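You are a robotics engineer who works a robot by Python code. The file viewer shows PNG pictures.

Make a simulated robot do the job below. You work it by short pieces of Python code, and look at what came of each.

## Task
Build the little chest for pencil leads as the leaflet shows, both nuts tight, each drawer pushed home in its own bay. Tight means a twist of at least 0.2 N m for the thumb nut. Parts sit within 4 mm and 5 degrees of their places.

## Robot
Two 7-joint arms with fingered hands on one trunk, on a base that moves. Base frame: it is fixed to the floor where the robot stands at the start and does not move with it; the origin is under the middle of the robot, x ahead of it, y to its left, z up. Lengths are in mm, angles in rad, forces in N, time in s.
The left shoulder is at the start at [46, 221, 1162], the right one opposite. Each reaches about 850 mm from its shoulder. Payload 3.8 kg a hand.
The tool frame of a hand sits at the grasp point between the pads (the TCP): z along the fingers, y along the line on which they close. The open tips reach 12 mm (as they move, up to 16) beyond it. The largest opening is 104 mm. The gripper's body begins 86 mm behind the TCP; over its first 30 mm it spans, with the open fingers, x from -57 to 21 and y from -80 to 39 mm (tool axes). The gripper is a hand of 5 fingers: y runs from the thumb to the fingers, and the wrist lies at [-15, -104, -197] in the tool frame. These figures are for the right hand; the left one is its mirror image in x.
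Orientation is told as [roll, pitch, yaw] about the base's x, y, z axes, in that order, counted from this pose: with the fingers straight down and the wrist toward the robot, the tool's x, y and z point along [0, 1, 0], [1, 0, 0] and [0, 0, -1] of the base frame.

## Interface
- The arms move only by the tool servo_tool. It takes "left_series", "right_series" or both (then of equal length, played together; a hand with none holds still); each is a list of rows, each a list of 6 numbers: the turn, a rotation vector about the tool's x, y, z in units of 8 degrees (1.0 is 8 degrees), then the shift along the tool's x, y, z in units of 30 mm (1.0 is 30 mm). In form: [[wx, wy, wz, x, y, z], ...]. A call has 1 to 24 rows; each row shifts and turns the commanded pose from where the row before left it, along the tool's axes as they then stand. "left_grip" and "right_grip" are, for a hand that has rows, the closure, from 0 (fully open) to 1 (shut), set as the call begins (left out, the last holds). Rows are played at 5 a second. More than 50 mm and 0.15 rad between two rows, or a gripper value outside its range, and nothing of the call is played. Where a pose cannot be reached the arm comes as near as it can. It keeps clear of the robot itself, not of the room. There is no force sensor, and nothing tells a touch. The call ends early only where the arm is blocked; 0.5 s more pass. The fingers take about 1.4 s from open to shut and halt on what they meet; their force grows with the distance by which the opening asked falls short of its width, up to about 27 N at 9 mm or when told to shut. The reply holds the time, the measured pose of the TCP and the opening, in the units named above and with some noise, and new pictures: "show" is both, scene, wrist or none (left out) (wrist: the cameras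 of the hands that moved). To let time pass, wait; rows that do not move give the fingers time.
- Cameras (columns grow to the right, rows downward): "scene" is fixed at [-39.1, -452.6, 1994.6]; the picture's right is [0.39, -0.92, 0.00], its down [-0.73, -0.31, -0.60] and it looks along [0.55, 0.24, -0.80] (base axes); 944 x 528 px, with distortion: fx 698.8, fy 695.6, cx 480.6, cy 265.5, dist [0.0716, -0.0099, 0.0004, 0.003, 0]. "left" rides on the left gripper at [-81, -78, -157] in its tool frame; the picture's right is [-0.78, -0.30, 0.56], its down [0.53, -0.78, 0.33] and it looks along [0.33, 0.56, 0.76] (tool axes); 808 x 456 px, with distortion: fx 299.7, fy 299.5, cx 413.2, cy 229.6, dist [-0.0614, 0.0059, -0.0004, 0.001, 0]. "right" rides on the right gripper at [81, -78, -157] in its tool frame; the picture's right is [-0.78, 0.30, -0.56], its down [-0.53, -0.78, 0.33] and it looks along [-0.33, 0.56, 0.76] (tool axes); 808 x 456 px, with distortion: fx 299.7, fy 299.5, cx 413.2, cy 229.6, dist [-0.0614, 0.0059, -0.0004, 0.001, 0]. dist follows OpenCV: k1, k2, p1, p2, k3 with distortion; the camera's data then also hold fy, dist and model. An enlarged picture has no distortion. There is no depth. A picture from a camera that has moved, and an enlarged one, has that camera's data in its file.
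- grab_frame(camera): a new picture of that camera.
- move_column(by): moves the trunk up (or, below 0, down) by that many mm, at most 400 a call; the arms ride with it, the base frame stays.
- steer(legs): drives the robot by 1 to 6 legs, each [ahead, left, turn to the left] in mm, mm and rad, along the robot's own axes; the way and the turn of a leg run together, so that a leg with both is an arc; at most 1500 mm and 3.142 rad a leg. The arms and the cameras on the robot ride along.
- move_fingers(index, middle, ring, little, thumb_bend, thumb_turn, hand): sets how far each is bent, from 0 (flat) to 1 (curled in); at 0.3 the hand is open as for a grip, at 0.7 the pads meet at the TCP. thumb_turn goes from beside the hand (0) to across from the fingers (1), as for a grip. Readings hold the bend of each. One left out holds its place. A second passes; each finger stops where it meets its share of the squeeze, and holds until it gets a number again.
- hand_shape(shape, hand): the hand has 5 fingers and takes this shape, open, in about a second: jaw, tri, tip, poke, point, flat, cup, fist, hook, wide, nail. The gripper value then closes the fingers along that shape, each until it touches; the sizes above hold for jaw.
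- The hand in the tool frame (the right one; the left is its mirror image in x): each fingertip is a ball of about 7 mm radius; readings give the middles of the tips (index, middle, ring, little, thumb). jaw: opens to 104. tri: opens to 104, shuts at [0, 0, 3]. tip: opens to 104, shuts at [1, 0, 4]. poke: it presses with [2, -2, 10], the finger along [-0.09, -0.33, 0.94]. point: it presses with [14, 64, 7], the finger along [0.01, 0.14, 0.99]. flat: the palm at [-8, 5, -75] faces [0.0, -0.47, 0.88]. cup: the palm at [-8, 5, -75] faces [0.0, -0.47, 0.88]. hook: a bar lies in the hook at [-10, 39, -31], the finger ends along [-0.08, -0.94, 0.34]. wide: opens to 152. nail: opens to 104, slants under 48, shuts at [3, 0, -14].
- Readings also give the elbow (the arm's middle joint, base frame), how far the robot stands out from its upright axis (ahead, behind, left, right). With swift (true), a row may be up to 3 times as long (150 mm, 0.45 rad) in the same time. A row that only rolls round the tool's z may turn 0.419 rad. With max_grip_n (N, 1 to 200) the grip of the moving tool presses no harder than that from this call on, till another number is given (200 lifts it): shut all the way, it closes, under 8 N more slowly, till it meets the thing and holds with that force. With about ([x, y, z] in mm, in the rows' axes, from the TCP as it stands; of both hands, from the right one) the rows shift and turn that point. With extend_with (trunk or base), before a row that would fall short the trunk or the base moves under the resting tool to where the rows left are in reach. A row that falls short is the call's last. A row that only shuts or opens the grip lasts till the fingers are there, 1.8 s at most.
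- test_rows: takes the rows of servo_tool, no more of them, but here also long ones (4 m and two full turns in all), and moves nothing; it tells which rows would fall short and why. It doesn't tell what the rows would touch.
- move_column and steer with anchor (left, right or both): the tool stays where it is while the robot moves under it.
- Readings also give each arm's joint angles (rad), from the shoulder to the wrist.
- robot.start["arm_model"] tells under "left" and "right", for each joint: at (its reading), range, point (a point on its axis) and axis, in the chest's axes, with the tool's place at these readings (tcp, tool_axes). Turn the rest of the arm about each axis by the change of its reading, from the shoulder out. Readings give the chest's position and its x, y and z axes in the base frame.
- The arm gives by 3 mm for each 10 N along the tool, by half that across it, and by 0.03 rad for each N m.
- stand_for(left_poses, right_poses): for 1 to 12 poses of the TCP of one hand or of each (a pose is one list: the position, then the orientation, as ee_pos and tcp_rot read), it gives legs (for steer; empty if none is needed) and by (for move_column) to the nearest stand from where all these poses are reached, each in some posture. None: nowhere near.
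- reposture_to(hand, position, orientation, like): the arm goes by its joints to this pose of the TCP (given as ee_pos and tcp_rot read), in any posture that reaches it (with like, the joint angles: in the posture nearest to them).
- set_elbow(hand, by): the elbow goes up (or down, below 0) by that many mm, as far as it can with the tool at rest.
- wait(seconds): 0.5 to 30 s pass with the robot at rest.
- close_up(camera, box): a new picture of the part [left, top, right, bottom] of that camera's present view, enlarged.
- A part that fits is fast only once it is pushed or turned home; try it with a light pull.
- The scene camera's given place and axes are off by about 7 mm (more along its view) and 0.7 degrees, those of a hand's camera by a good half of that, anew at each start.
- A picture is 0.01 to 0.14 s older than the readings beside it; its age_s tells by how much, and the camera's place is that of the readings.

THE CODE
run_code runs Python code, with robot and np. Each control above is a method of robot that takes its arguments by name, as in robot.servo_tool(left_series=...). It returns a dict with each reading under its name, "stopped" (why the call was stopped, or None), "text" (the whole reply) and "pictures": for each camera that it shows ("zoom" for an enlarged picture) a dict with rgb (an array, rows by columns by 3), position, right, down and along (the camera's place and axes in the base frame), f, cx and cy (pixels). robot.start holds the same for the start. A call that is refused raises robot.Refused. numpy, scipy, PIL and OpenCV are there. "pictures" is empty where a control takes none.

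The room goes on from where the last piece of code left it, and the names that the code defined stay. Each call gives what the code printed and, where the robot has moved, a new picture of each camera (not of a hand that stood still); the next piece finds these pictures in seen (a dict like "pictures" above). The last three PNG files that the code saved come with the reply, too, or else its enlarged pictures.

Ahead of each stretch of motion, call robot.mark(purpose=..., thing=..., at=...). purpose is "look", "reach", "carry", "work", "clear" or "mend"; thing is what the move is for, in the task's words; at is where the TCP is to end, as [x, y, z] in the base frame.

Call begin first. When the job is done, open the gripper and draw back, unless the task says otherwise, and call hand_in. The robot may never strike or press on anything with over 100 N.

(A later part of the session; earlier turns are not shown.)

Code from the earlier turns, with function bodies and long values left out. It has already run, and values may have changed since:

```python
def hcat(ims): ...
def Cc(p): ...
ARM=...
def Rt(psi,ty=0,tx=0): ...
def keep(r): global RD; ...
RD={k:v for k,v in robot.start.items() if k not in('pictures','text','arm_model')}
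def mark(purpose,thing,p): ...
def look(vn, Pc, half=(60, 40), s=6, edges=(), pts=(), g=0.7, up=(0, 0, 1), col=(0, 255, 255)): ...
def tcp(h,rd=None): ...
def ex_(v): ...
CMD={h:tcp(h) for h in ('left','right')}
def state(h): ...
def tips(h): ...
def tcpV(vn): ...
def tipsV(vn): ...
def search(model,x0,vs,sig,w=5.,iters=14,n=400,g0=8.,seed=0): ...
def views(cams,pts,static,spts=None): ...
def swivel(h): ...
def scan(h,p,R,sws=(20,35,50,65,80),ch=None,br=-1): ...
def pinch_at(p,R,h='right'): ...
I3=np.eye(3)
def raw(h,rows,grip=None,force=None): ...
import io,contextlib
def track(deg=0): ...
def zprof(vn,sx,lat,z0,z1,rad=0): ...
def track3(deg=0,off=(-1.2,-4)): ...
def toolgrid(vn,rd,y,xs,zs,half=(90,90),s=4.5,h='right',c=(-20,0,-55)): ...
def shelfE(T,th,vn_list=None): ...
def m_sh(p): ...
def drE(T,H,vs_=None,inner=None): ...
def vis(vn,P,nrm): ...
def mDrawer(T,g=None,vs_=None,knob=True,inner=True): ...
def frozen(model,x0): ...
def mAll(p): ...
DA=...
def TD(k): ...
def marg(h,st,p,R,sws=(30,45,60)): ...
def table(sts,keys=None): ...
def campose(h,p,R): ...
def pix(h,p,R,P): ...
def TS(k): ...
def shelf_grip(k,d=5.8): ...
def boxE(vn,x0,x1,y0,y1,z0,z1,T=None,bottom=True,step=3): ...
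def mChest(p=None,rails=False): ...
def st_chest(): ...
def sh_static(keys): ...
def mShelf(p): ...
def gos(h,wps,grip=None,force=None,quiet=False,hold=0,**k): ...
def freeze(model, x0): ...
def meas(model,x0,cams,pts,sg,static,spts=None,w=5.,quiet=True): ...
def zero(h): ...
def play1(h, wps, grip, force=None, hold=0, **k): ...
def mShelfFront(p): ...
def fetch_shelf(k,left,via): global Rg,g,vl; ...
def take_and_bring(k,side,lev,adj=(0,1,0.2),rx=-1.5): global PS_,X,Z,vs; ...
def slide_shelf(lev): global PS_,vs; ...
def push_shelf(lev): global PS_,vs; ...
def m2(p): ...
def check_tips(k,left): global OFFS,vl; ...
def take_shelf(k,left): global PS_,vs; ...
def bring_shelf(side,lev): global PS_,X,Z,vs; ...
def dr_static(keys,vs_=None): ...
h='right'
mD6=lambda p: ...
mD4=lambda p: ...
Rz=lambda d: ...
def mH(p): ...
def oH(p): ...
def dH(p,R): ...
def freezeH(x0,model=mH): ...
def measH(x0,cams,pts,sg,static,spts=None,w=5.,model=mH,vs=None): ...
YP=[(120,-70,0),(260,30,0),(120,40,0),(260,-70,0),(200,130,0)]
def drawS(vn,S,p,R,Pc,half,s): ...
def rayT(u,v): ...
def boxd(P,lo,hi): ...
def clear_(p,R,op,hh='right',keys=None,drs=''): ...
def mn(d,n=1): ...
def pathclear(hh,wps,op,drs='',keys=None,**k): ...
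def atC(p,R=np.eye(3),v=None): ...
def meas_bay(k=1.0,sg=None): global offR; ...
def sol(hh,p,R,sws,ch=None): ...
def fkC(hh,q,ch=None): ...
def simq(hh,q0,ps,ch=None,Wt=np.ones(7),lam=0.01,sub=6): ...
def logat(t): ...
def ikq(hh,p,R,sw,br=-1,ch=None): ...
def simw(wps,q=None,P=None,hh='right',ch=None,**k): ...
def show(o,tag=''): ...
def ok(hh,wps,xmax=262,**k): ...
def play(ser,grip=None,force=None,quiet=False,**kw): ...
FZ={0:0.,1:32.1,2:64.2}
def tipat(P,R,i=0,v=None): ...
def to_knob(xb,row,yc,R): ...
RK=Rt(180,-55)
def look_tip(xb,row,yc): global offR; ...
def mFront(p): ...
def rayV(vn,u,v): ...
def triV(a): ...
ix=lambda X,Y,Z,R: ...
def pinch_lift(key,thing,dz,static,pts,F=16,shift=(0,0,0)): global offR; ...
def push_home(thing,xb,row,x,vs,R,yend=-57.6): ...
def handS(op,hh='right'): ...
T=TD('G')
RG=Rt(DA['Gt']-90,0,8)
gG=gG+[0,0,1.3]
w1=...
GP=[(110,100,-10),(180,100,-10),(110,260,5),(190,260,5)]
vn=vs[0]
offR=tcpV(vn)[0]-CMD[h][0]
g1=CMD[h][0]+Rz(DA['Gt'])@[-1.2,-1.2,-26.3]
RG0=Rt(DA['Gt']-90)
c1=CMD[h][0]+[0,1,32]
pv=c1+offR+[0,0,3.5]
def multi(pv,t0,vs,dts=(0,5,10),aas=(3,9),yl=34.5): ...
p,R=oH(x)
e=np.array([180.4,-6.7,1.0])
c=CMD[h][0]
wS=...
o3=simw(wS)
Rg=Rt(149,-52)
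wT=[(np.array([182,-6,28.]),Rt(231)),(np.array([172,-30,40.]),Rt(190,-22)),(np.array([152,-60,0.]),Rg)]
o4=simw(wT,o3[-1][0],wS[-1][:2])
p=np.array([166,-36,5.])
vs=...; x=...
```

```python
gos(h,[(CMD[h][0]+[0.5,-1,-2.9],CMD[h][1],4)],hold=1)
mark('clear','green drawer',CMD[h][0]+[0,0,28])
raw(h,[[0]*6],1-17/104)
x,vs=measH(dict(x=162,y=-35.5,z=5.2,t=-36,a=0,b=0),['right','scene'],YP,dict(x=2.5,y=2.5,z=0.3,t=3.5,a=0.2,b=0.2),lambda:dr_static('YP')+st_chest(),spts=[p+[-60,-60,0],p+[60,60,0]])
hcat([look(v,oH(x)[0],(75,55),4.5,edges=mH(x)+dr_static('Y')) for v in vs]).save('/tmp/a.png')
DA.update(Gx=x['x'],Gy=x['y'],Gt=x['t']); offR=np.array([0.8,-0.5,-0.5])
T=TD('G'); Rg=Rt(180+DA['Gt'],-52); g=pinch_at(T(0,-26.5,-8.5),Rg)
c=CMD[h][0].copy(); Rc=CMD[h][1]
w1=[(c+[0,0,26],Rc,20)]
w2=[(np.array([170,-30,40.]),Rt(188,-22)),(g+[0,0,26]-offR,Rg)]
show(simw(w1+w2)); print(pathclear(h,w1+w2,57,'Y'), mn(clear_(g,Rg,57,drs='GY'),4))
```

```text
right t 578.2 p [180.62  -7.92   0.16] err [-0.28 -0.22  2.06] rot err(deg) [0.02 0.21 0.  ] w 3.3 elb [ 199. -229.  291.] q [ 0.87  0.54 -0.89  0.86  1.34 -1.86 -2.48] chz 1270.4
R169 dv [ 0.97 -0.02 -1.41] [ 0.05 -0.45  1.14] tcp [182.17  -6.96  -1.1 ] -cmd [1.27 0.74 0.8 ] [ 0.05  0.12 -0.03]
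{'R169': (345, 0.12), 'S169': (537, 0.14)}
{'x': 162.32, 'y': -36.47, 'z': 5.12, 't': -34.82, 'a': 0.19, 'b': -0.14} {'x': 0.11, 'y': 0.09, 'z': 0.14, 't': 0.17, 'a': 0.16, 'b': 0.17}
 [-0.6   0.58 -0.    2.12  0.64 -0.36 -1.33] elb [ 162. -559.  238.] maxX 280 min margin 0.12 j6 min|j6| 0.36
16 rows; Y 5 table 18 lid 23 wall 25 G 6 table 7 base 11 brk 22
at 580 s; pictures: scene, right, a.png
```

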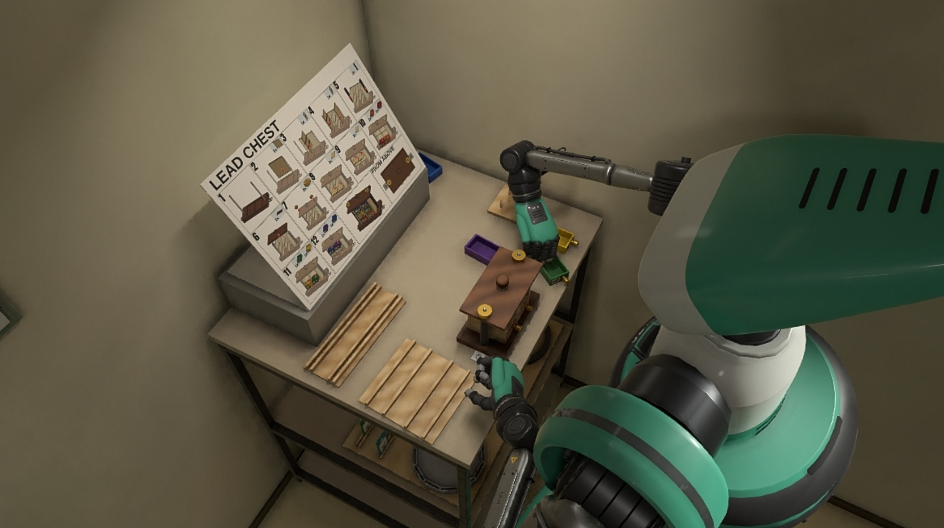

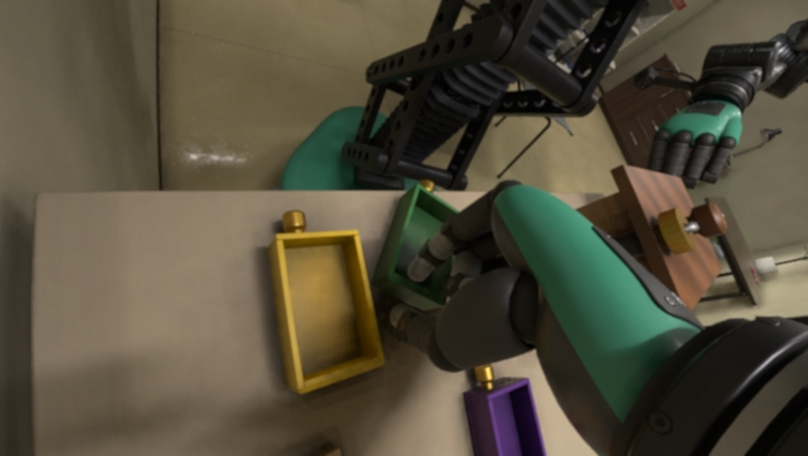

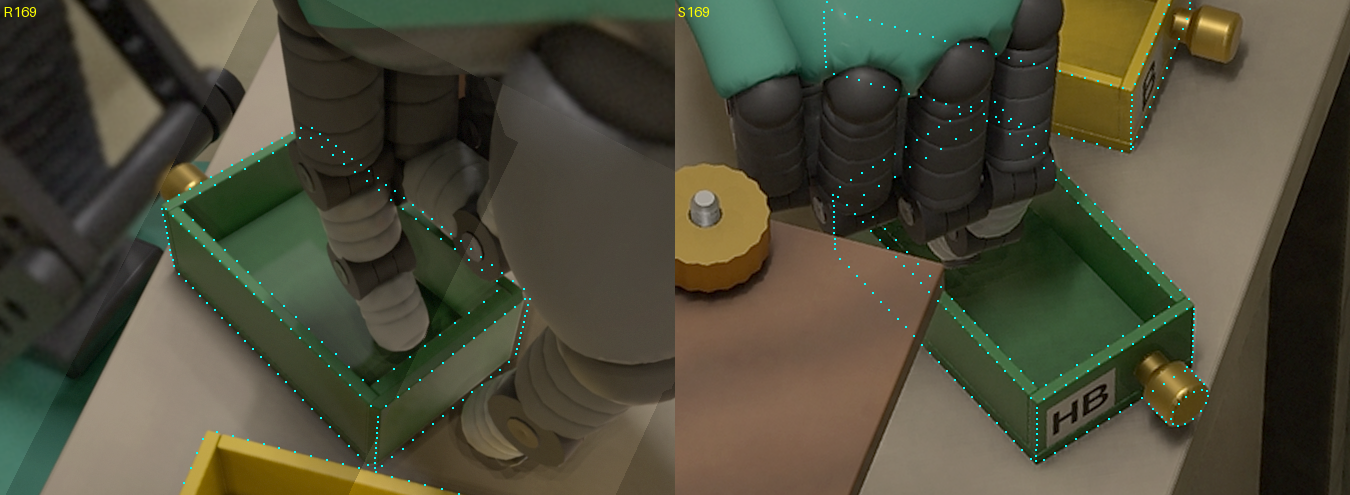

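```python
res=[]
wU=[(g+[0,0,40],Rg),(np.array([120,-105,55.]),Rt(160,-52)),(np.array([26,-112,50.]),Rt(180,-53))]
for (px,py,pz) in [(170,-30,40),(160,-55,32),(150,-70,32),(175,0,32),(160,-20,32),(150,-45,32)]:
  for ps_,tl in [(188,-22),(200,-40),(215,-45),(170,-8),(150,-5),(175,-50),(205,-10)]:
    w2=[(np.array([px,py,pz],float),Rt(ps_,tl)),(g+[0,0,26]-offR,Rg)]
    o=simw(w1+w2); Q=np.array([q for q,e in o]); rg=ARM[h]['rg']; m_=np.minimum(Q-rg[:,0],rg[:,1]-Q).min()
    res.append((max(e[0] for q,e in o),o[-1][1][0],m_,(px,py,pz,ps_,tl),w2,o[-1][0]))
res.sort(key=lambda t:t[0])
for r_ in res[:12]:
    o=simw(wU,r_[5],r_[4][-1]); print('maxX %.0f end %.0f m %.2f'%r_[:3],r_[3],pathclear(h,w1+r_[4],57,'Y'),'| carry maxX %.0f'%max(e[0] for q,e in o))
```

```text
maxX 256 end 136 m 0.12 (175, 0, 32, 215, -45) 18 rows; wall -18 Y 5 table 18 lid 23 | carry maxX 307
maxX 259 end 138 m 0.12 (160, -20, 32, 215, -45) 18 rows; wall -5 Y 5 table 18 lid 23 | carry maxX 307
maxX 260 end 140 m 0.12 (175, 0, 32, 200, -40) 17 rows; Y 5 wall 6 table 18 lid 23 | carry maxX 307
maxX 263 end 141 m 0.12 (160, -20, 32, 200, -40) 17 rows; Y 5 wall 15 table 18 lid 23 | carry maxX 307
maxX 265 end 140 m 0.12 (170, -30, 40, 215, -45) 18 rows; wall -13 Y 5 table 18 lid 23 | carry maxX 307
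maxX 266 end 136 m 0.12 (175, 0, 32, 175, -50) 17 rows; Y 5 table 17 wall 20 lid 22 | carry maxX 307
maxX 268 end 140 m 0.12 (150, -45, 32, 215, -45) 18 rows; wall 2 Y 5 table 18 lid 23 | carry maxX 307
maxX 268 end 142 m 0.12 (170, -30, 40, 200, -40) 17 rows; Y 5 wall 10 table 18 lid 23 | carry maxX 307
maxX 269 end 142 m 0.12 (150, -45, 32, 200, -40) 17 rows; Y 5 table 18 wall 19 lid 23 | carry maxX 307
maxX 270 end 136 m 0.12 (160, -20, 32, 175, -50) 17 rows; Y 5 table 17 lid 23 wall 24 | carry maxX 307
maxX 272 end 160 m 0.12 (175, 0, 32, 188, -22) 16 rows; Y 5 table 18 lid 21 wall 23 | carry maxX 305
maxX 273 end 144 m 0.12 (160, -55, 32, 200, -40) 17 rows; Y 5 wall 15 table 18 lid 23 | carry maxX 307
at 580 s; pictures: none, as the robot has not moved
```

```python
for mid in [((172,-20,36),200,-18),((170,-28,36),190,-22),((172,-15,34),205,-30)]:
    wa=[(c+[0,0,26],Rc,20),(np.array(mid[0],float),Rt(mid[1],mid[2]))]; o=simw(wa); show(o,str(mid))
    for sw in (20,30,40):
        q1=ikq(h,*wa[-1],sw); wb=[(g+[0,0,26]-offR,Rg)]; o2=simw(wb+[(g,Rg)],q1,wa[-1]); o3=simw(wU,o2[-1][0],(g,Rg))
        print('   sw',sw,fkC(h,q1)[2][3].round(),'j6 %.2f'%q1[5],end=' '); show(o2); show(o3,'        carry')
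```

```text
((172, -20, 36), 200, -18) [ 0.43  0.87 -0.51  1.43  1.66 -1.47 -2.1 ] elb [ 261. -353.  278.] maxX 261 min margin 0.11 j6 min|j6| 1.47
   sw 20 [ 159. -331.  199.] j6 -1.92  [-0.44 -0.23  0.37  2.03  0.93 -0.87 -2.32] elb [ -46. -501.  185.] maxX 153 min margin 0.13 j6 min|j6| 0.87
        carry [-0.63 -0.05  0.24  2.25  1.14 -1.24 -2.5 ] elb [  -8. -559.  204.] maxX -8 min margin 0.17 j2 min|j6| 0.90
   sw 30 [ 186. -341.  211.] j6 -1.82  [-0.5  -0.05  0.27  2.03  0.96 -0.74 -2.19] elb [  -2. -528.  187.] maxX 182 min margin 0.24 j6 min|j6| 0.74
        carry [-0.67  0.16  0.17  2.25  1.23 -1.06 -2.42] elb [  48. -578.  214.] maxX 48 min margin 0.26 j4 min|j6| 0.77
   sw 40 [ 211. -349.  228.] j6 -1.72  [-0.55  0.14  0.17  2.03  0.96 -0.59 -2.02] elb [  48. -547.  195.] maxX 210 min margin 0.35 j6 min|j6| 0.59
        carry [-0.7   0.4   0.09  2.25  1.32 -0.85 -2.35] elb [ 112. -585.  233.] maxX 112 min margin 0.26 j4 min|j6| 0.63
((170, -28, 36), 190, -22) [ 0.24  0.96 -0.41  1.58  1.7  -1.26 -2.01] elb [ 271. -394.  283.] maxX 271 min margin 0.12 j6 min|j6| 1.26
   sw 20 [ 149. -367.  186.] j6 -1.79  [-0.46 -0.19  0.35  2.03  0.93 -0.85 -2.3 ] elb [ -38. -507.  185.] maxX 141 min margin 0.20 j2 min|j6| 0.85
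        carry [-0.63 -0.01  0.23  2.25  1.16 -1.21 -2.49] elb [   3. -563.  205.] maxX 3 min margin 0.20 j2 min|j6| 0.87
   sw 30 [ 178. -380.  199.] j6 -1.69  [-0.51 -0.03  0.25  2.03  0.96 -0.72 -2.17] elb [   3. -531.  187.] maxX 172 min margin 0.37 j2 min|j6| 0.72
        carry [-0.67  0.19  0.16  2.25  1.24 -1.04 -2.41] elb [  55. -579.  216.] maxX 55 min margin 0.26 j4 min|j6| 0.75
   sw 40 [ 206. -389.  217.] j6 -1.57  [-0.55  0.15  0.16  2.03  0.96 -0.59 -2.02] elb [  49. -548.  195.] maxX 202 min margin 0.41 j4 min|j6| 0.59
        carry [-0.7   0.41  0.09  2.25  1.32 -0.85 -2.34] elb [ 113. -585.  234.] maxX 113 min margin 0.26 j4 min|j6| 0.62
((172, -15, 34), 205, -30) [ 0.34  0.89 -0.44  1.42  1.75 -1.41 -2.37] elb [ 262. -370.  274.] maxX 262 min margin 0.12 j6 min|j6| 1.41
   sw 20 [ 159. -344.  195.] j6 -1.87  [-0.43 -0.27  0.4   2.03  0.92 -0.91 -2.36] elb [ -57. -493.  185.] maxX 151 min margin 0.12 j2 min|j6| 0.91
        carry [-0.61 -0.1   0.26  2.25  1.12 -1.29 -2.53] elb [ -22. -552.  202.] maxX -22 min margin 0.12 j2 min|j6| 0.93
   sw 30 [ 185. -356.  207.] j6 -1.76  [-0.49 -0.1   0.29  2.03  0.95 -0.77 -2.22] elb [ -15. -521.  186.] maxX 180 min margin 0.29 j6 min|j6| 0.77
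        carry [-0.66  0.11  0.19  2.25  1.21 -1.11 -2.44] elb [  32. -574.  211.] maxX 32 min margin 0.26 j4 min|j6| 0.80
   sw 40 [ 210. -364.  223.] j6 -1.66  [-0.54  0.09  0.19  2.03  0.96 -0.63 -2.07] elb [  34. -543.  192.] maxX 207 min margin 0.41 j6 min|j6| 0.63
        carry [-0.69  0.33  0.11  2.25  1.29 -0.91 -2.37] elb [  94. -585.  227.] maxX 94 min margin 0.26 j4 min|j6| 0.66
at 580 s; pictures: none, as the robot has not moved
```

```python
wa=[(c+[0,0,26],Rc,20),(np.array([173,-14,34.]),Rt(207,-15))]; show(simw(wa)); print(pathclear(h,wa,17,'Y',blend=8))
mark('reach','green drawer',g)
gos(h,wa,blend=8)
zt=fkC(h,ikq(h,*wa[-1],36))[2][3][2]
keep(robot.set_elbow(hand=h,by=float(zt-Cc(RD['right_elbow'])[2]))); state(h); print(swivel(h))
wb=[(g+[0,0,26]-offR,Rg)]; show(simw(wb)); print(pathclear(h,wb,57,'YG'))
gos(h,wb,grip=1-57/104,hold=2)
vs=views(['right'],YP,lambda:dr_static('YG')+st_chest()); vn=vs[0]
print((tipsV(vn)[[0,4]]-T(0,0,0))@Rz(DA['Gt']))
look(vn,T(0,-15,0),(70,55),6,edges=mDrawer(T),pts=list(tipsV(vn)[[0,4]])).save('/tmp/a.png')
```

```text
[ 0.55  0.81 -0.58  1.31  1.61 -1.6  -2.18] elb [ 252. -324.  278.] maxX 252 min margin 0.11 j6 min|j6| 1.60
7 rows; Y 16 table 17 wall 21 nut 34
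right t 581.5 p [171.36 -15.53  33.86] err [-1.64 -1.53 -0.14] rot err(deg) [0.03 0.21 0.11] w 20.0 elb [ 249. -325.  275.] q [ 0.55  0.8  -0.57  1.31  1.6  -1.61 -2.18] chz 1270.3
right t 582.4 p [171.36 -15.53  33.36] err [-1.64 -1.53 -0.64] rot err(deg) [0.11 0.57 0.22] w 20.0 elb [ 205. -318.  234.] q [ 0.43  0.58 -0.21  1.3   1.29 -1.82 -2.21] chz 1270.6
38.0
 [-0.55  0.09  0.21  2.12  0.92 -0.68 -2.  ] elb [  34. -547.  195.] maxX 207 min margin 0.24 j6 min|j6| 0.68
11 rows; G 14 Y 19 lid 22 base 30
right t 585.1 p [143.43 -59.14  26.56] err [-1.14  0.33  0.67] rot err(deg) [-0.1   0.21 -0.02] w 54.9 elb [  64. -554.  200.] q [-0.57  0.2   0.16  2.12  0.88 -0.61 -1.86] chz 1272.1
search score 0.285  shift [ 0.27  1.76  0.39  0.08 -0.03  0.1 ]
{'R170': (242, 0.09)}
R170 dv [-0.17 -1.72 -0.76] [-0.24  0.18 -0.69] tcp [144.86 -60.56  26.39] -cmd [ 0.29 -1.1   0.5 ] [-0.17  0.26 -0.08]
[[-36.28 -27.15  19.  ]
 [ 35.92 -27.18  18.79]]
at 585 s; pictures: scene, right, a.png
```

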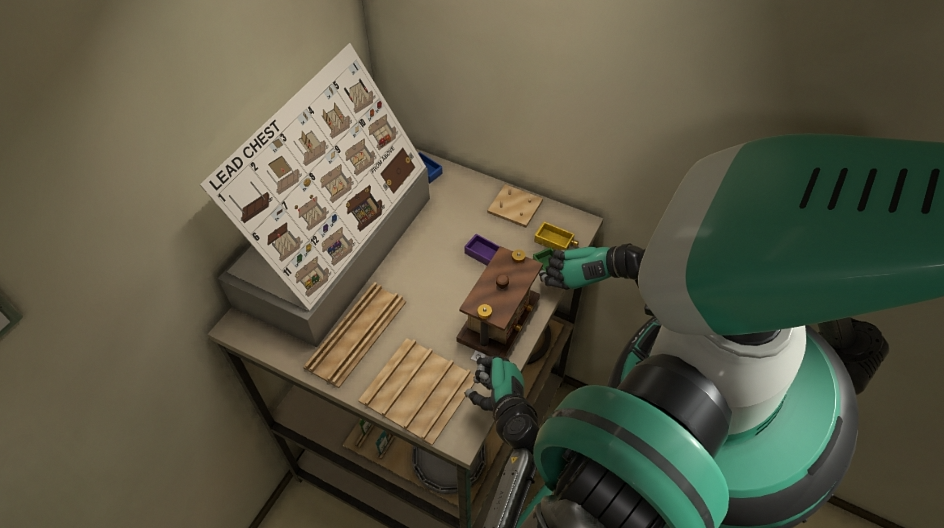

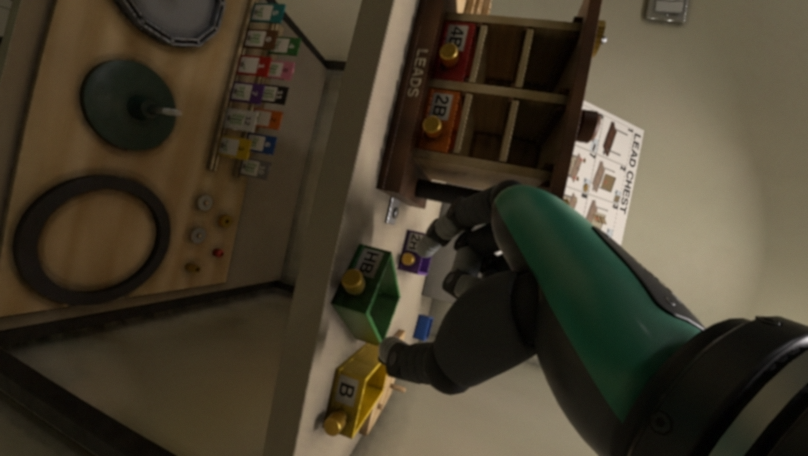

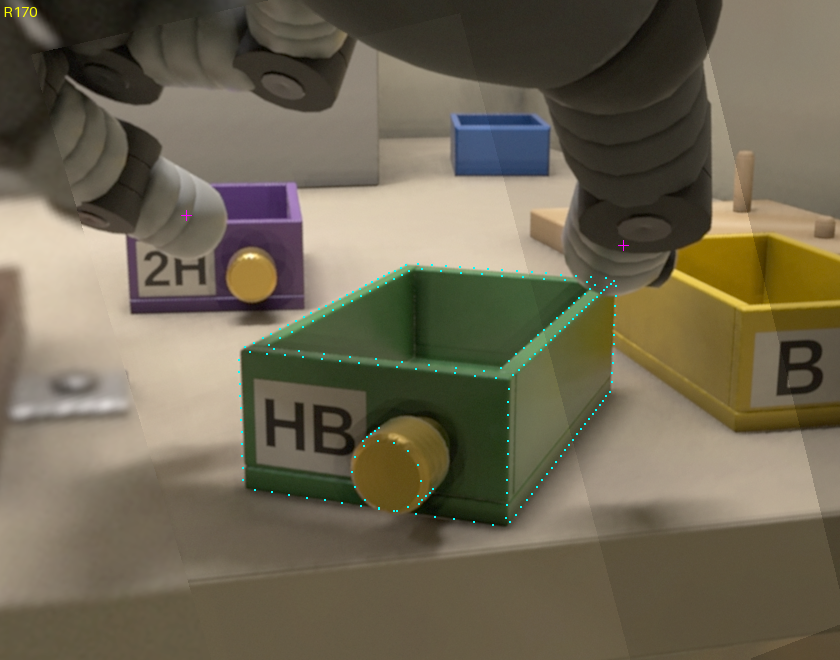

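```python
offR=tcpV(vn)[0]-CMD[h][0]
Rg=Rt(180+DA['Gt'],-55); g2=pinch_at(T(0,-27.5,-9),Rg)-offR
print(mn(clear_(g2+offR,Rg,56,drs='GY'),4))
gos(h,[(g2+[0,0,9],Rg,18),(g2,Rg,9)],hold=1)
x,vs=pinch_lift('G','green drawer',26,lambda:dr_static('YP')+st_chest(),YP,shift=(5,-5,0))
```

```text
G 5 table 7 base 10 brk 23
right t 586.1 p [144.31 -60.17  -1.94] err [-0.11 -0.37 -0.19] rot err(deg) [-0.02  0.36 -0.19] w 54.9 elb [  78. -559.  206.] q [-0.58  0.26  0.1   2.01  1.   -0.43 -2.  ] chz 1272.1
[[1.2, 25.7, 3.7], [0.1, -28.6, 3.3]] 40.2
right t 588.8 p [150.81 -65.3   24.76] err [ 1.39 -0.5   0.51] rot err(deg) [-0.02  0.36 -0.07] w 39.0 elb [  70. -564.  210.] q [-0.61  0.24  0.15  2.11  0.96 -0.51 -1.95] chz 1272.0
R171 dv [-0.52 -0.95 -0.8 ] [-1.14  0.55  0.77] tcp [150.19 -66.34  23.95] -cmd [ 0.76 -1.53 -0.31] [0.05 0.28 0.03]
{'R171': (361, 0.12), 'S171': (474, 0.14)}
{'x': 166.92, 'y': -40.66, 'z': 29.96, 't': -35.25, 'a': -1.66, 'b': -0.42} {'x': 0.16, 'y': 0.15, 'z': 0.15, 't': 0.17, 'a': 0.16, 'b': 0.25}
tips [[-24.6, -28.3, -9.7], [28.2, -28.0, -9.0]] [[1.2, 25.7, 3.7], [0.2, -27.1, 2.9]]
at 589 s; pictures: scene, right, a.png
```

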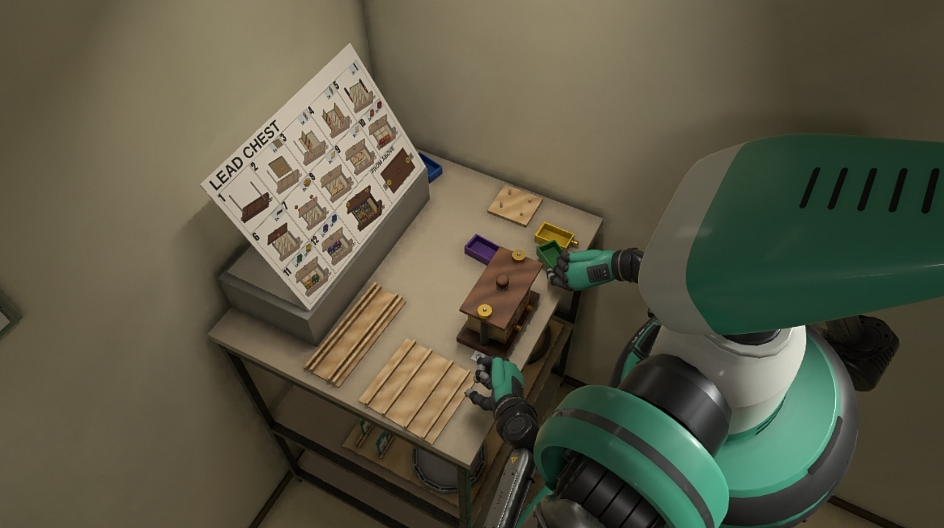

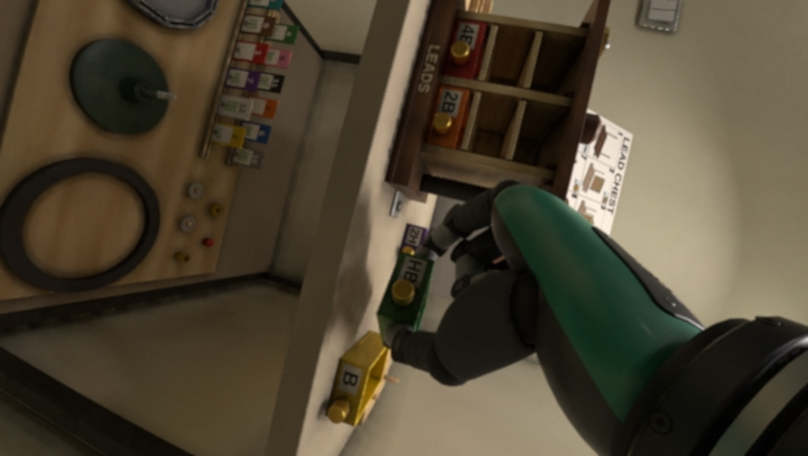

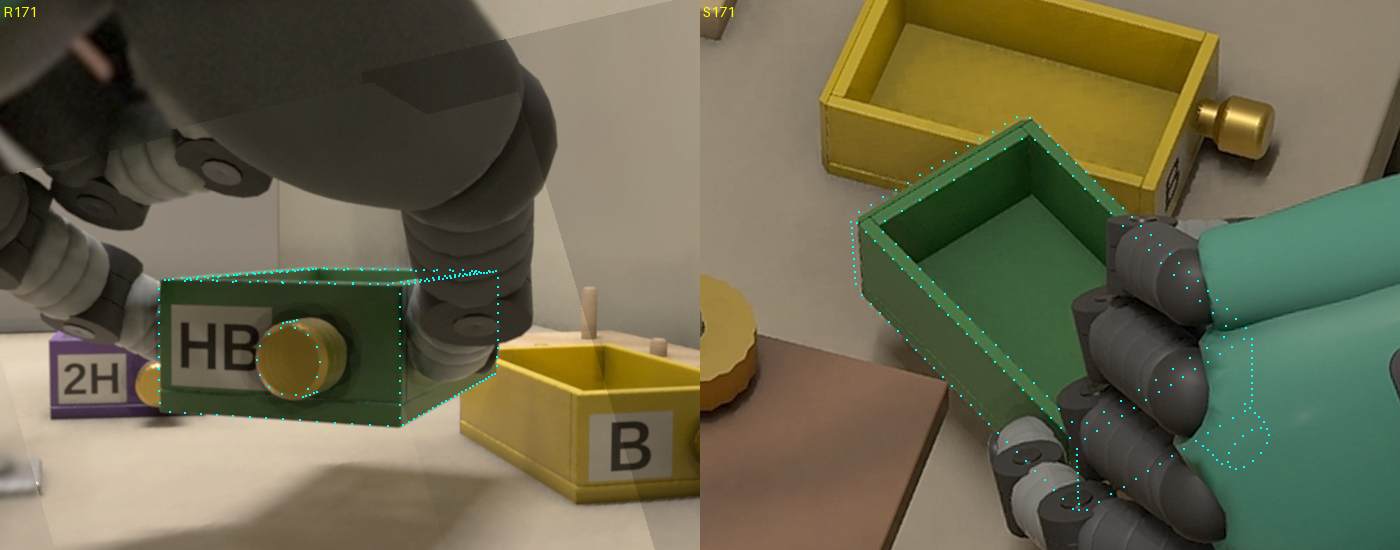

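```python
Ra=ex_(np.radians([1.0,0,0]))
wps=[atC((138,-86,46),Rz(-20)),atC((62,-102,55),Rz(-3)@Ra),atC((27,-94,56.2),Ra),atC((25.7,-82,56.2),Ra,14)]
print(pathclear(h,wps,40,'YOR')); show(simw(wps))
mark('carry','green drawer',wps[-1][0]+[0,58,0])
gos(h,wps,hold=3)
x,vs=meas_bay(sg=dict(x=2,y=2,z=2.5,t=2,a=3,b=2))
```

```text
8 rows; table 35 base 37 lid 37 Y 51
 [-0.73  0.56  0.03  2.21  1.52 -0.66 -2.49] elb [ 152. -586.  256.] maxX 152 min margin 0.29 j4 min|j6| 0.46
right t 591.1 p [  26.15 -109.41   51.06] err [0.04 1.36 2.  ] rot err(deg) [0.09 0.06 0.01] w 38.9 elb [ 159. -583.  261.] q [-0.73  0.59  0.02  2.21  1.53 -0.63 -2.49] chz 1272.2
R172 dv [-1.   -1.84 -0.08] [ 0.04 -0.32 -0.86] tcp [  26.43 -110.99   49.9 ] -cmd [ 0.31 -0.22  0.84] [ 0.18 -0.08  0.  ]
L172 dv [-0.26 -0.24  0.07] [-0.34  1.17 -0.42] tcp [-184.48  -39.79   51.73] -cmd [ 0.52 -1.79 -0.27] [ 0.4  -0.18  0.17]
{'R172': (555, 0.14), 'L172': (592, 0.1), 'S172': (570, 0.22)}
{'x': 25.68, 'y': -81.32, 'z': 57.73, 't': 0.02, 'a': 0.91, 'b': -0.03} {'x': 0.1, 'y': 0.11, 'z': 0.09, 't': 0.18, 'a': 0.13, 'b': 0.17}
back bottom L [  3.63 -43.87  35.31] R [ 47.73 -43.85  35.33] back top [ 25.67 -44.22  58.32] front top [  25.69 -118.42   57.14]
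tips [[-25.0, -27.5, -10.2], [27.8, -27.3, -9.2]] w 38.9
at 591 s; pictures: scene, right, a.png
```

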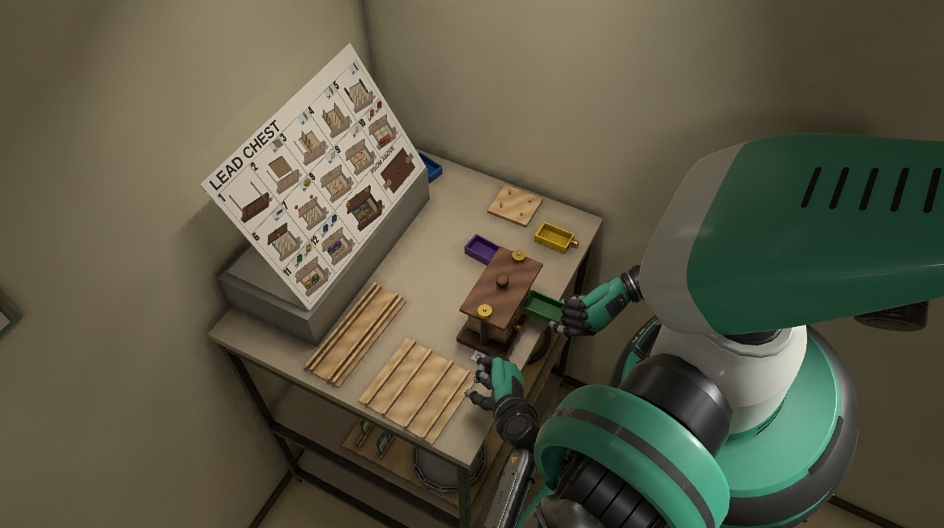

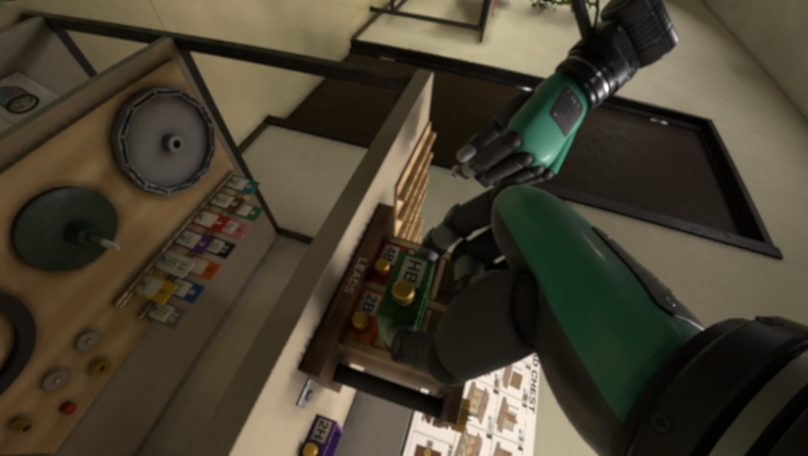

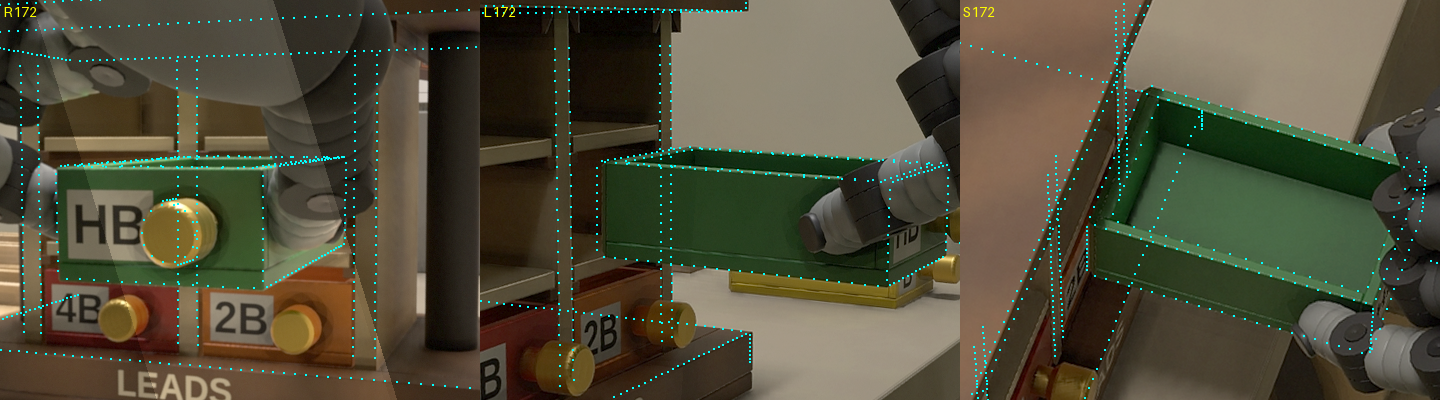

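```python
wB=[atC((25.7,-78.5,55.6),I3,3),atC((25.7,-68,55.7),I3,4)]
gos(h,wB,hold=1,blend=1)
x,vs=meas_bay(sg=dict(x=1.5,y=3,z=2,t=2,a=2,b=2))
```

```text
right t 592.2 p [ 25.01 -96.86  51.36] err [-1.11  0.71  3.86] rot err(deg) [0.31 0.14 0.1 ] w 38.9 elb [ 164. -574.  249.] q [-0.67  0.6  -0.01  2.19  1.49 -0.64 -2.43] chz 1272.2
R173 dv [-0.13 -2.88 -1.9 ] [-0.83 -1.59 -0.57] tcp [ 26.35 -98.83  48.66] -cmd [ 0.23 -1.25  1.15] [0.25 0.14 0.01]
L173 dv [-0.36 -0.23  0.07] [-0.31  1.31 -0.37] tcp [-184.52  -39.67   51.68] -cmd [ 0.48 -1.67 -0.32] [ 0.39 -0.16  0.18]
{'R173': (550, 0.14), 'L173': (599, 0.11), 'S173': (538, 0.24)}
{'x': 25.57, 'y': -69.21, 'z': 55.77, 't': 0.12, 'a': -0.05, 'b': -0.05} {'x': 0.1, 'y': 0.12, 'z': 0.09, 't': 0.17, 'a': 0.12, 'b': 0.18}
back bottom L [  3.46 -32.18  32.72] R [ 47.56 -32.08  32.76] back top [ 25.49 -32.11  55.74] front top [  25.65 -106.31   55.8 ]
tips [[-25.0, -27.3, -9.8], [27.8, -27.2, -9.1]] w 38.9
at 592 s; pictures: scene, right, a.png
```

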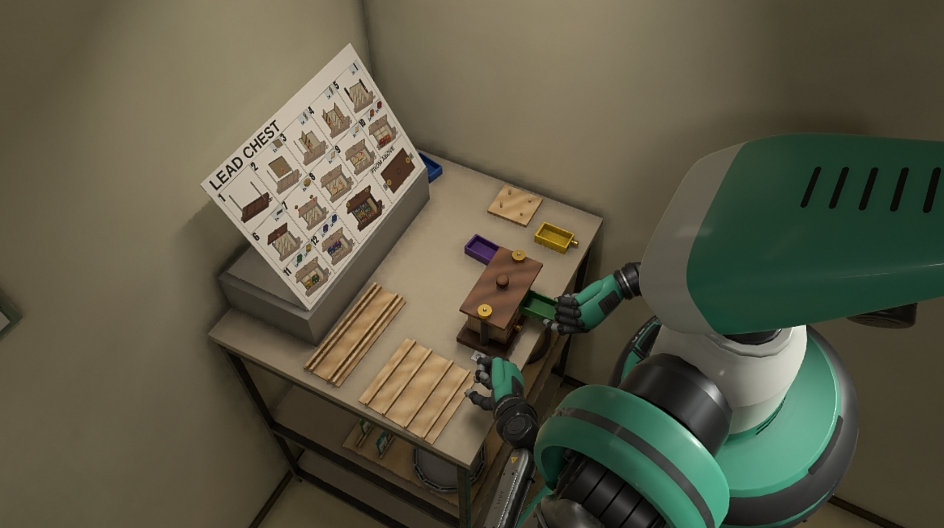

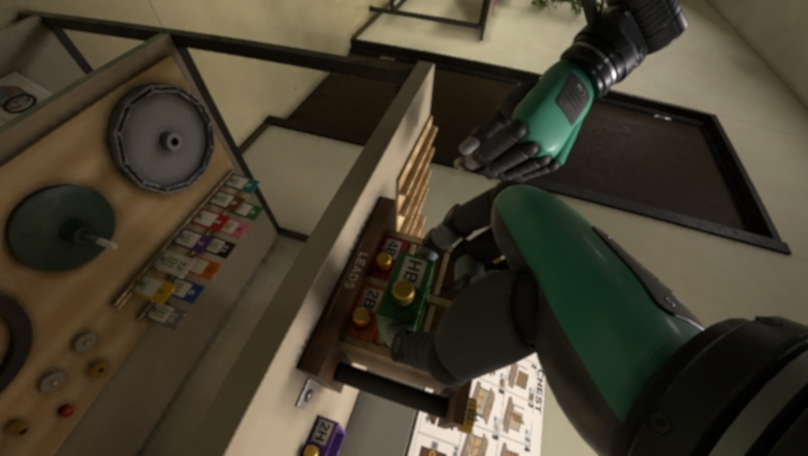

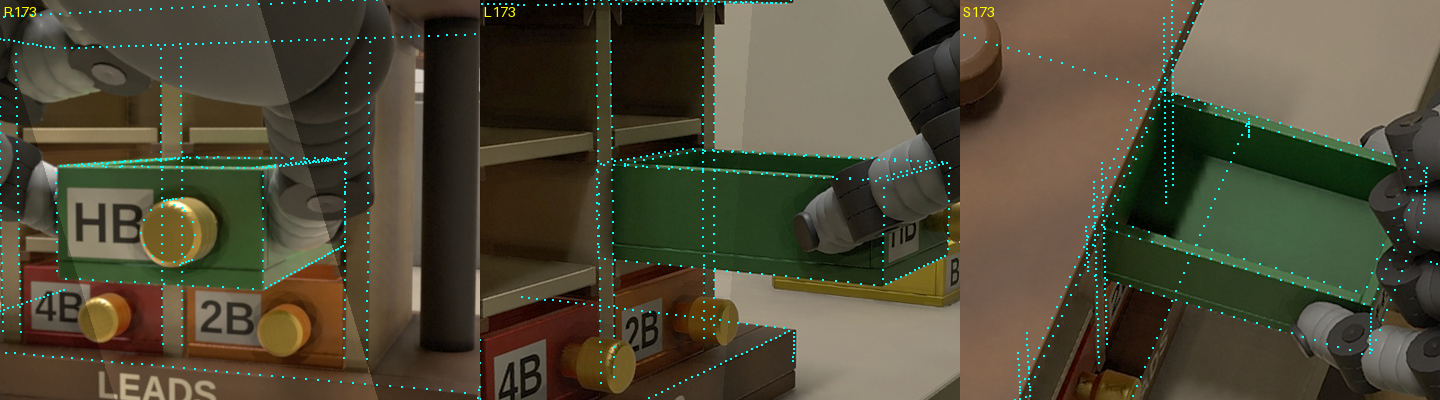

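```python
def slide_release(key,thing,xb,row,zr,drs):
    global offR
    for yc in np.arange(-20,-40,-0.5):
        c_,R_=atC((xb,yc,zr)); d=clear_(c_+offR,R_,39,keys=('lid','body','nut'))
        if d['lid']>=3.5 and d['body']>=3 and d['nut']>=3: break
    print('yc',yc,mn(d,3))
    gos(h,[atC((xb,yc,zr),I3,12)],hold=1)
    e=tcp(h)[0]-CMD[h][0]; assert e[1]>-3
    mark('clear',thing,CMD[h][0]+[40,-36,0])
    raw(h,[[0]*6],1-51/104)
    wK=to_knob(xb,row,yc,RK); DA.update({key+'x':xb,key+'y':yc,key+'t':0})
    print(pathclear(h,wK,51,'',blend=10), 'at home:',mn(clear_(*tipat((xb+9,-57,FZ[row]+11.9),RK),51),2))
    gos(h,wK,blend=10,v=25,hold=1)
    return look_tip(xb,row,yc+0.7)
x,vs=slide_release('G','green drawer',25.7,1,55.9,'')
```

```text
yc -21.0 body 3 lid 7 nut 44
right t 593.6 p [ 25.81 -48.47  49.66] err [-0.37  0.89  2.05] rot err(deg) [0.21 0.09 0.22] w 38.9 elb [ 168. -529.  226.] q [-0.46  0.59 -0.1   2.09  1.41 -0.67 -2.31] chz 1272.2
4 rows; body 16 lid 17 base 39 sleeve 44 at home: body 11 lid 11
right t 596.4 p [ 66.8  -84.41  46.06] err [0.02 0.57 1.37] rot err(deg) [0.   0.11 0.06] w 50.6 elb [ 185. -557.  251.] q [-0.61  0.65  0.05  2.11  1.57 -0.7  -2.41] chz 1272.2
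R174 dv [-1.8   0.31 -0.61] [ 0.32 -0.78  0.02] tcp [ 66.53 -84.4   45.1 ] -cmd [-0.26  0.58  0.41] [-0.11  0.13 -0.  ]
L174 dv [-0.32 -0.17 -0.01] [-0.23  1.2  -0.21] tcp [-184.51  -39.59   51.63] -cmd [ 0.49 -1.59 -0.37] [ 0.4  -0.16  0.19]
{'R174': (377, 0.11), 'L174': (508, 0.1)}
{'x': 26.23, 'y': -19.15, 'z': 55.39, 't': -0.17, 'a': -0.11, 'b': -0.05} {'x': 0.32, 'y': 0.22, 'z': 0.34, 't': 0.39, 'a': 0.47, 'b': 0.25}
knob end [ 35.08 -71.4   44.2 ] front Y -56.27 index [ 34.24 -81.86  43.32]
at 596 s; pictures: scene, right, a.png
```

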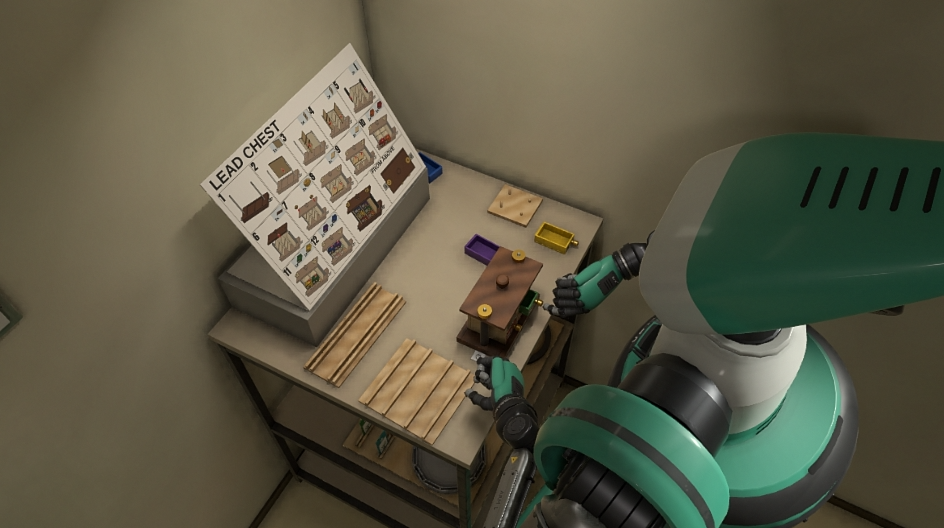

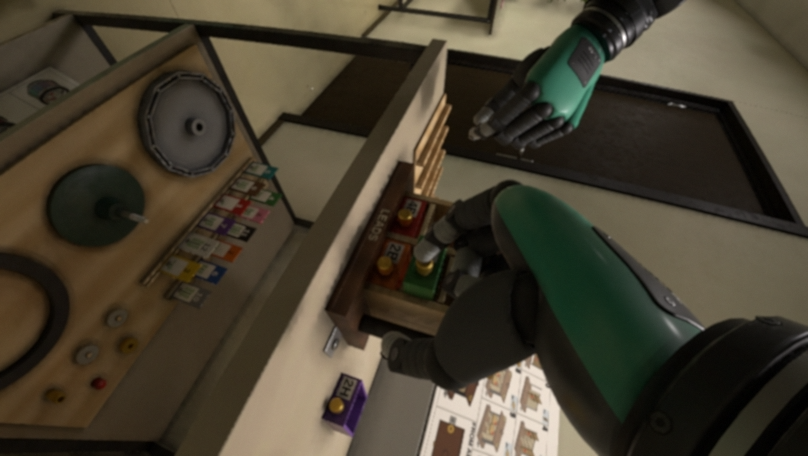

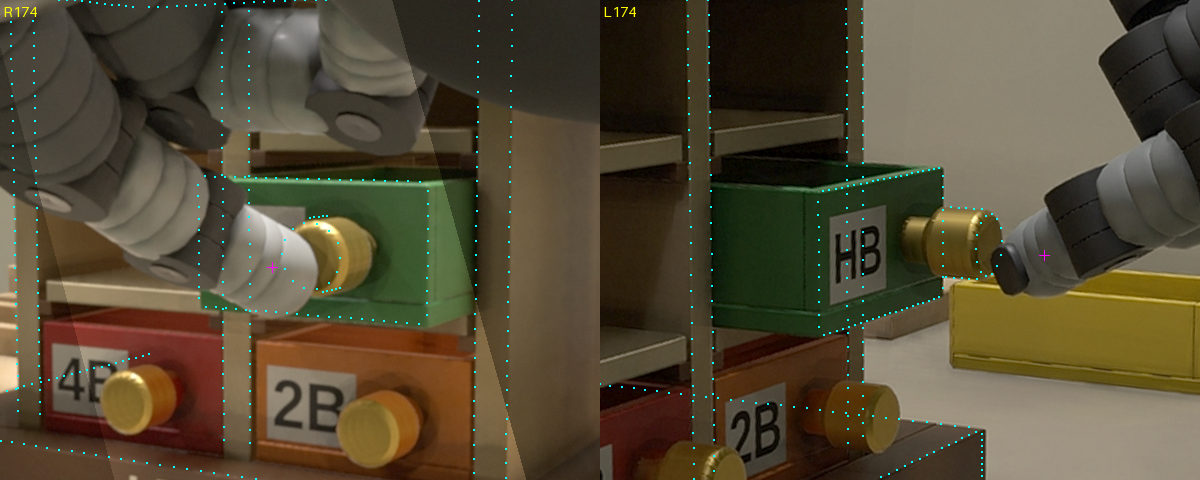

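```python
x,vs=push_home('green drawer',25.7,1,x,vs,RK,yend=-56.3)
T=TD('Y')
for ps_ in (165,168,171,174,178):
    Rg=Rt(ps_,-54); g=pinch_at(T(0,-26,-9),Rg); print(ps_,mn(clear_(g,Rg,56,drs='Y'),3),(g+Rg@[-15,-104,-197]).round(),scan(h,g,Rg,(10,20,35,50)))
```

```text
right t 597.7 p [ 67.11 -61.73  46.96] err [-0.52 -2.3   1.69] rot err(deg) [-0.11  0.06  0.34] w 51.4 elb [ 184. -537.  244.] q [-0.5   0.66 -0.    2.06  1.54 -0.71 -2.36] chz 1272.5
R175 dv [-1.03  0.39 -0.62] [ 0.13 -0.35 -0.8 ] tcp [ 67.42 -62.07  45.84] -cmd [-0.21 -2.65  0.58] [-0.23  0.15  0.38]
L175 dv [ 0.78 -1.7   0.53] [-0.44  0.33 -1.68] tcp [-184.52  -40.84   52.08] -cmd [ 0.48 -2.84  0.08] [ 0.53 -0.17  0.19]
{'R175': (402, 0.12), 'L175': (525, 0.12)}
{'x': 25.54, 'y': 1.45, 'z': 55.68, 't': 0.83, 'a': -0.65, 'b': 0.16} {'x': 0.34, 'y': 0.2, 'z': 0.34, 't': 0.37, 'a': 0.48, 'b': 0.26}
knob end [ 35.27 -50.74  44.95] front Y -35.77 index [ 34.39 -59.87  42.33]
165 Y 4 table 7 wall 18 [ 296. -213.  127.] 10: m0.39 j7 X59 Z163 | 20: m0.43 j7 X85 Z171 | 35: m0.46 j7 X128 Z189 | 50: m0.45 j7 X172 Z216
168 Y 5 table 7 wall 9 [ 305. -210.  127.] 10: m0.36 j7 X66 Z163 | 20: m0.39 j7 X91 Z171 | 35: m0.42 j7 X133 Z189 | 50: m0.41 j7 X176 Z216
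171 wall 0 Y 5 table 7 [ 314. -206.  127.] 10: m0.33 j7 X73 Z164 | 20: m0.36 j7 X98 Z171 | 35: m0.38 j7 X138 Z190 | 50: m0.37 j7 X180 Z216
174 wall -8 Y 5 table 7 [ 322. -201.  127.] 10: m0.30 j7 X80 Z165 | 20: m0.33 j7 X104 Z172 | 35: m0.35 j7 X143 Z190 | 50: m0.33 j7 X184 Z217
178 wall -19 Y 5 table 7 [ 333. -195.  127.] 10: m0.26 j7 X90 Z166 | 20: m0.29 j7 X113 Z173 | 35: m0.30 j7 X151 Z192 | 50: m0.29 j7 X189 Z217
at 598 s; pictures: scene, right, a.png
```

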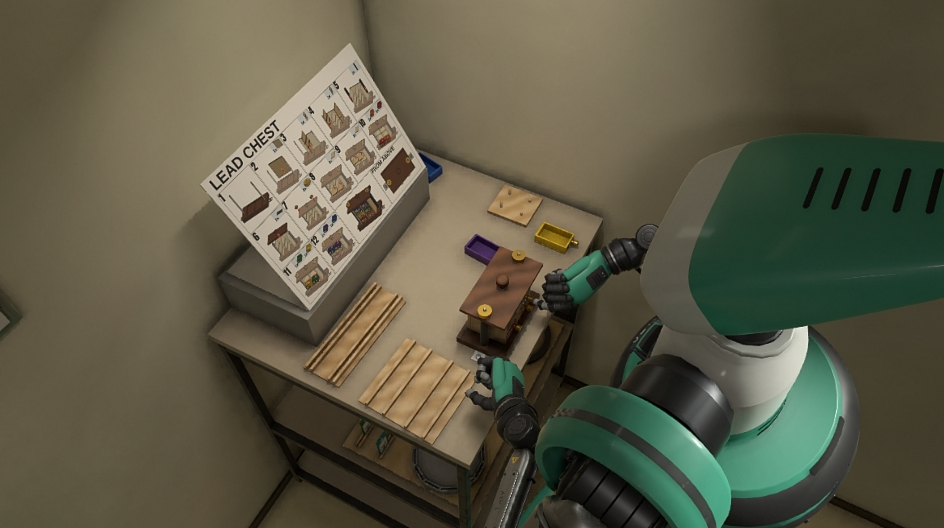

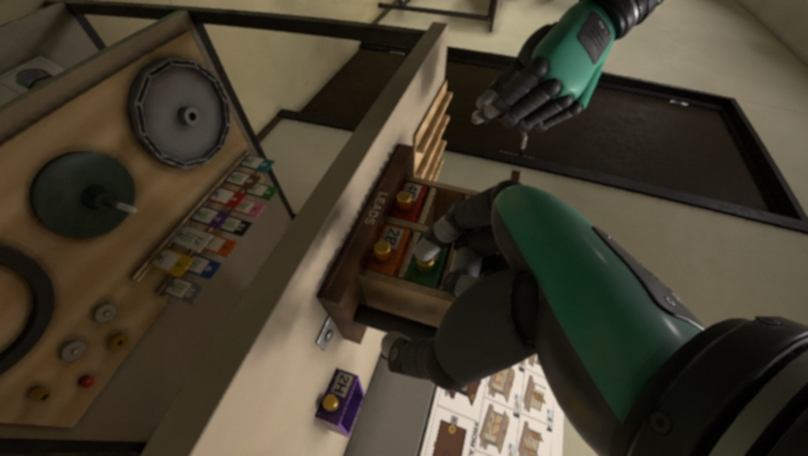

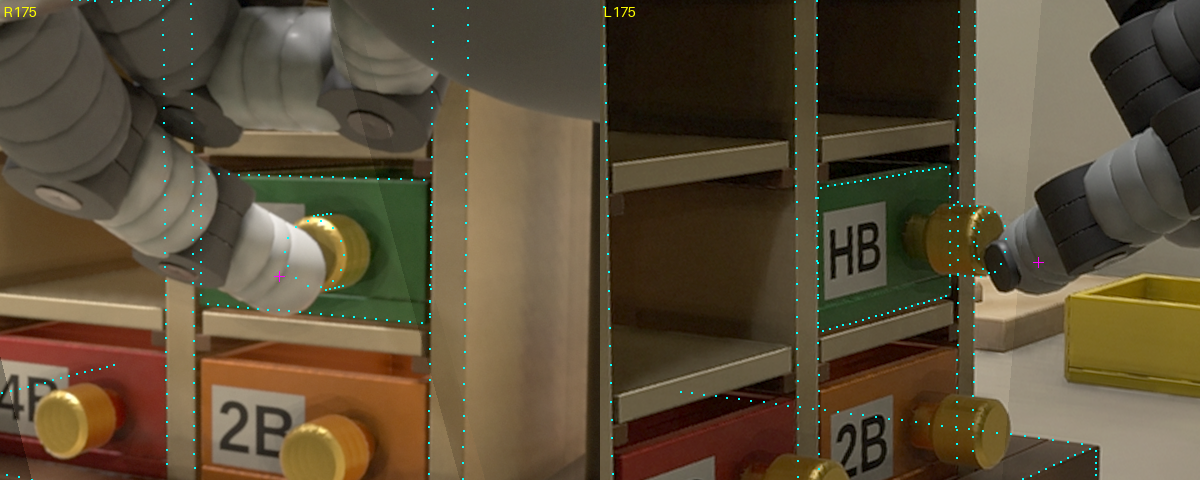

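```python
DA.update(Gx=25.6,Gy=1.3,Gt=0); offR=np.array([0.3,-0.5,0.5])
Rg=Rt(168,-54); g=T(30.9,-28.5,-9)-Rg@[0,-40,3.5]; print(g,mn(clear_(g,Rg,66,drs='Y'),4))
w1=[(CMD[h][0]+[5,-20,0],RK),(np.array([170,-72,40.]),Rt(172,-54)),(g+[0,-4,27]-offR,Rg,25)]
o=simw(w1); show(o); print(pathclear(h,w1,66,'Y'))
wU=[(g,Rg),(g+[-5,-8,30],Rg),(np.array([140,-110,50.]),Rt(174,-55)),(np.array([-26,-118,50.]),Rt(180,-55)),(np.array([-26,-50,50.]),Rt(180,-55))]
o2=simw(wU,o[-1][0],w1[-1][:2]); show(o2)
```

```text
[226.49 -36.19  -1.74] Y 2 table 6 wall 17 brk 72
 [-0.4   0.68  0.19  1.73  1.78 -0.81 -2.51] elb [ 199. -514.  239.] maxX 199 min margin 0.43 j4 min|j6| 0.72
7 rows; Y 12 wall 17 body 26 lid 26
 [-0.45  0.47 -0.2   2.16  1.11 -0.71 -2.11] elb [ 134. -529.  207.] maxX 196 min margin 0.23 j4 min|j6| 0.61
at 598 s; pictures: none, as the robot has not moved
```

```python
mark('reach','yellow drawer',g)
gos(h,w1,grip=1-66/104,hold=2)
YP2=[(190,-70,-18),(275,-70,-18),(190,40,10),(275,40,10),(110,70,0),(160,140,5)]
vs=views(['right'],YP2,lambda:dr_static('YP')+st_chest()); vn=vs[0]
print((tipsV(vn)[[0,4]]-T(0,0,0))@Rz(DA['Yt']),tips(h)[[0,4]].tolist())
look(vn,T(0,-15,0),(70,55),6,edges=mDrawer(T),pts=list(tipsV(vn)[[0,4]])).save('/tmp/a.png')
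```

```text
right t 599.6 p [225.94 -38.73  25.96] err [-0.25  0.96  1.21] rot err(deg) [-0.06 -0.16  0.08] w 66.3 elb [ 199. -511.  235.] q [-0.4   0.67  0.19  1.74  1.76 -0.81 -2.5 ] chz 1271.4
search score 0.316  shift [0.64 0.85 0.38 0.05 0.06 0.13]
{'R176': (259, 0.09)}
R176 dv [-0.08 -0.61 -0.36] [-1.65 -0.29  0.73] tcp [227.13 -40.28  24.55] -cmd [ 0.94 -0.58 -0.2 ] [-0.08 -0.2   0.13]
[[-45.89 -17.41  16.45]
 [ 32.39 -33.5   17.59]] [[0.0, 39.0, 4.7], [0.4, -40.9, 2.7]]
at 600 s; pictures: scene, right, a.png
```

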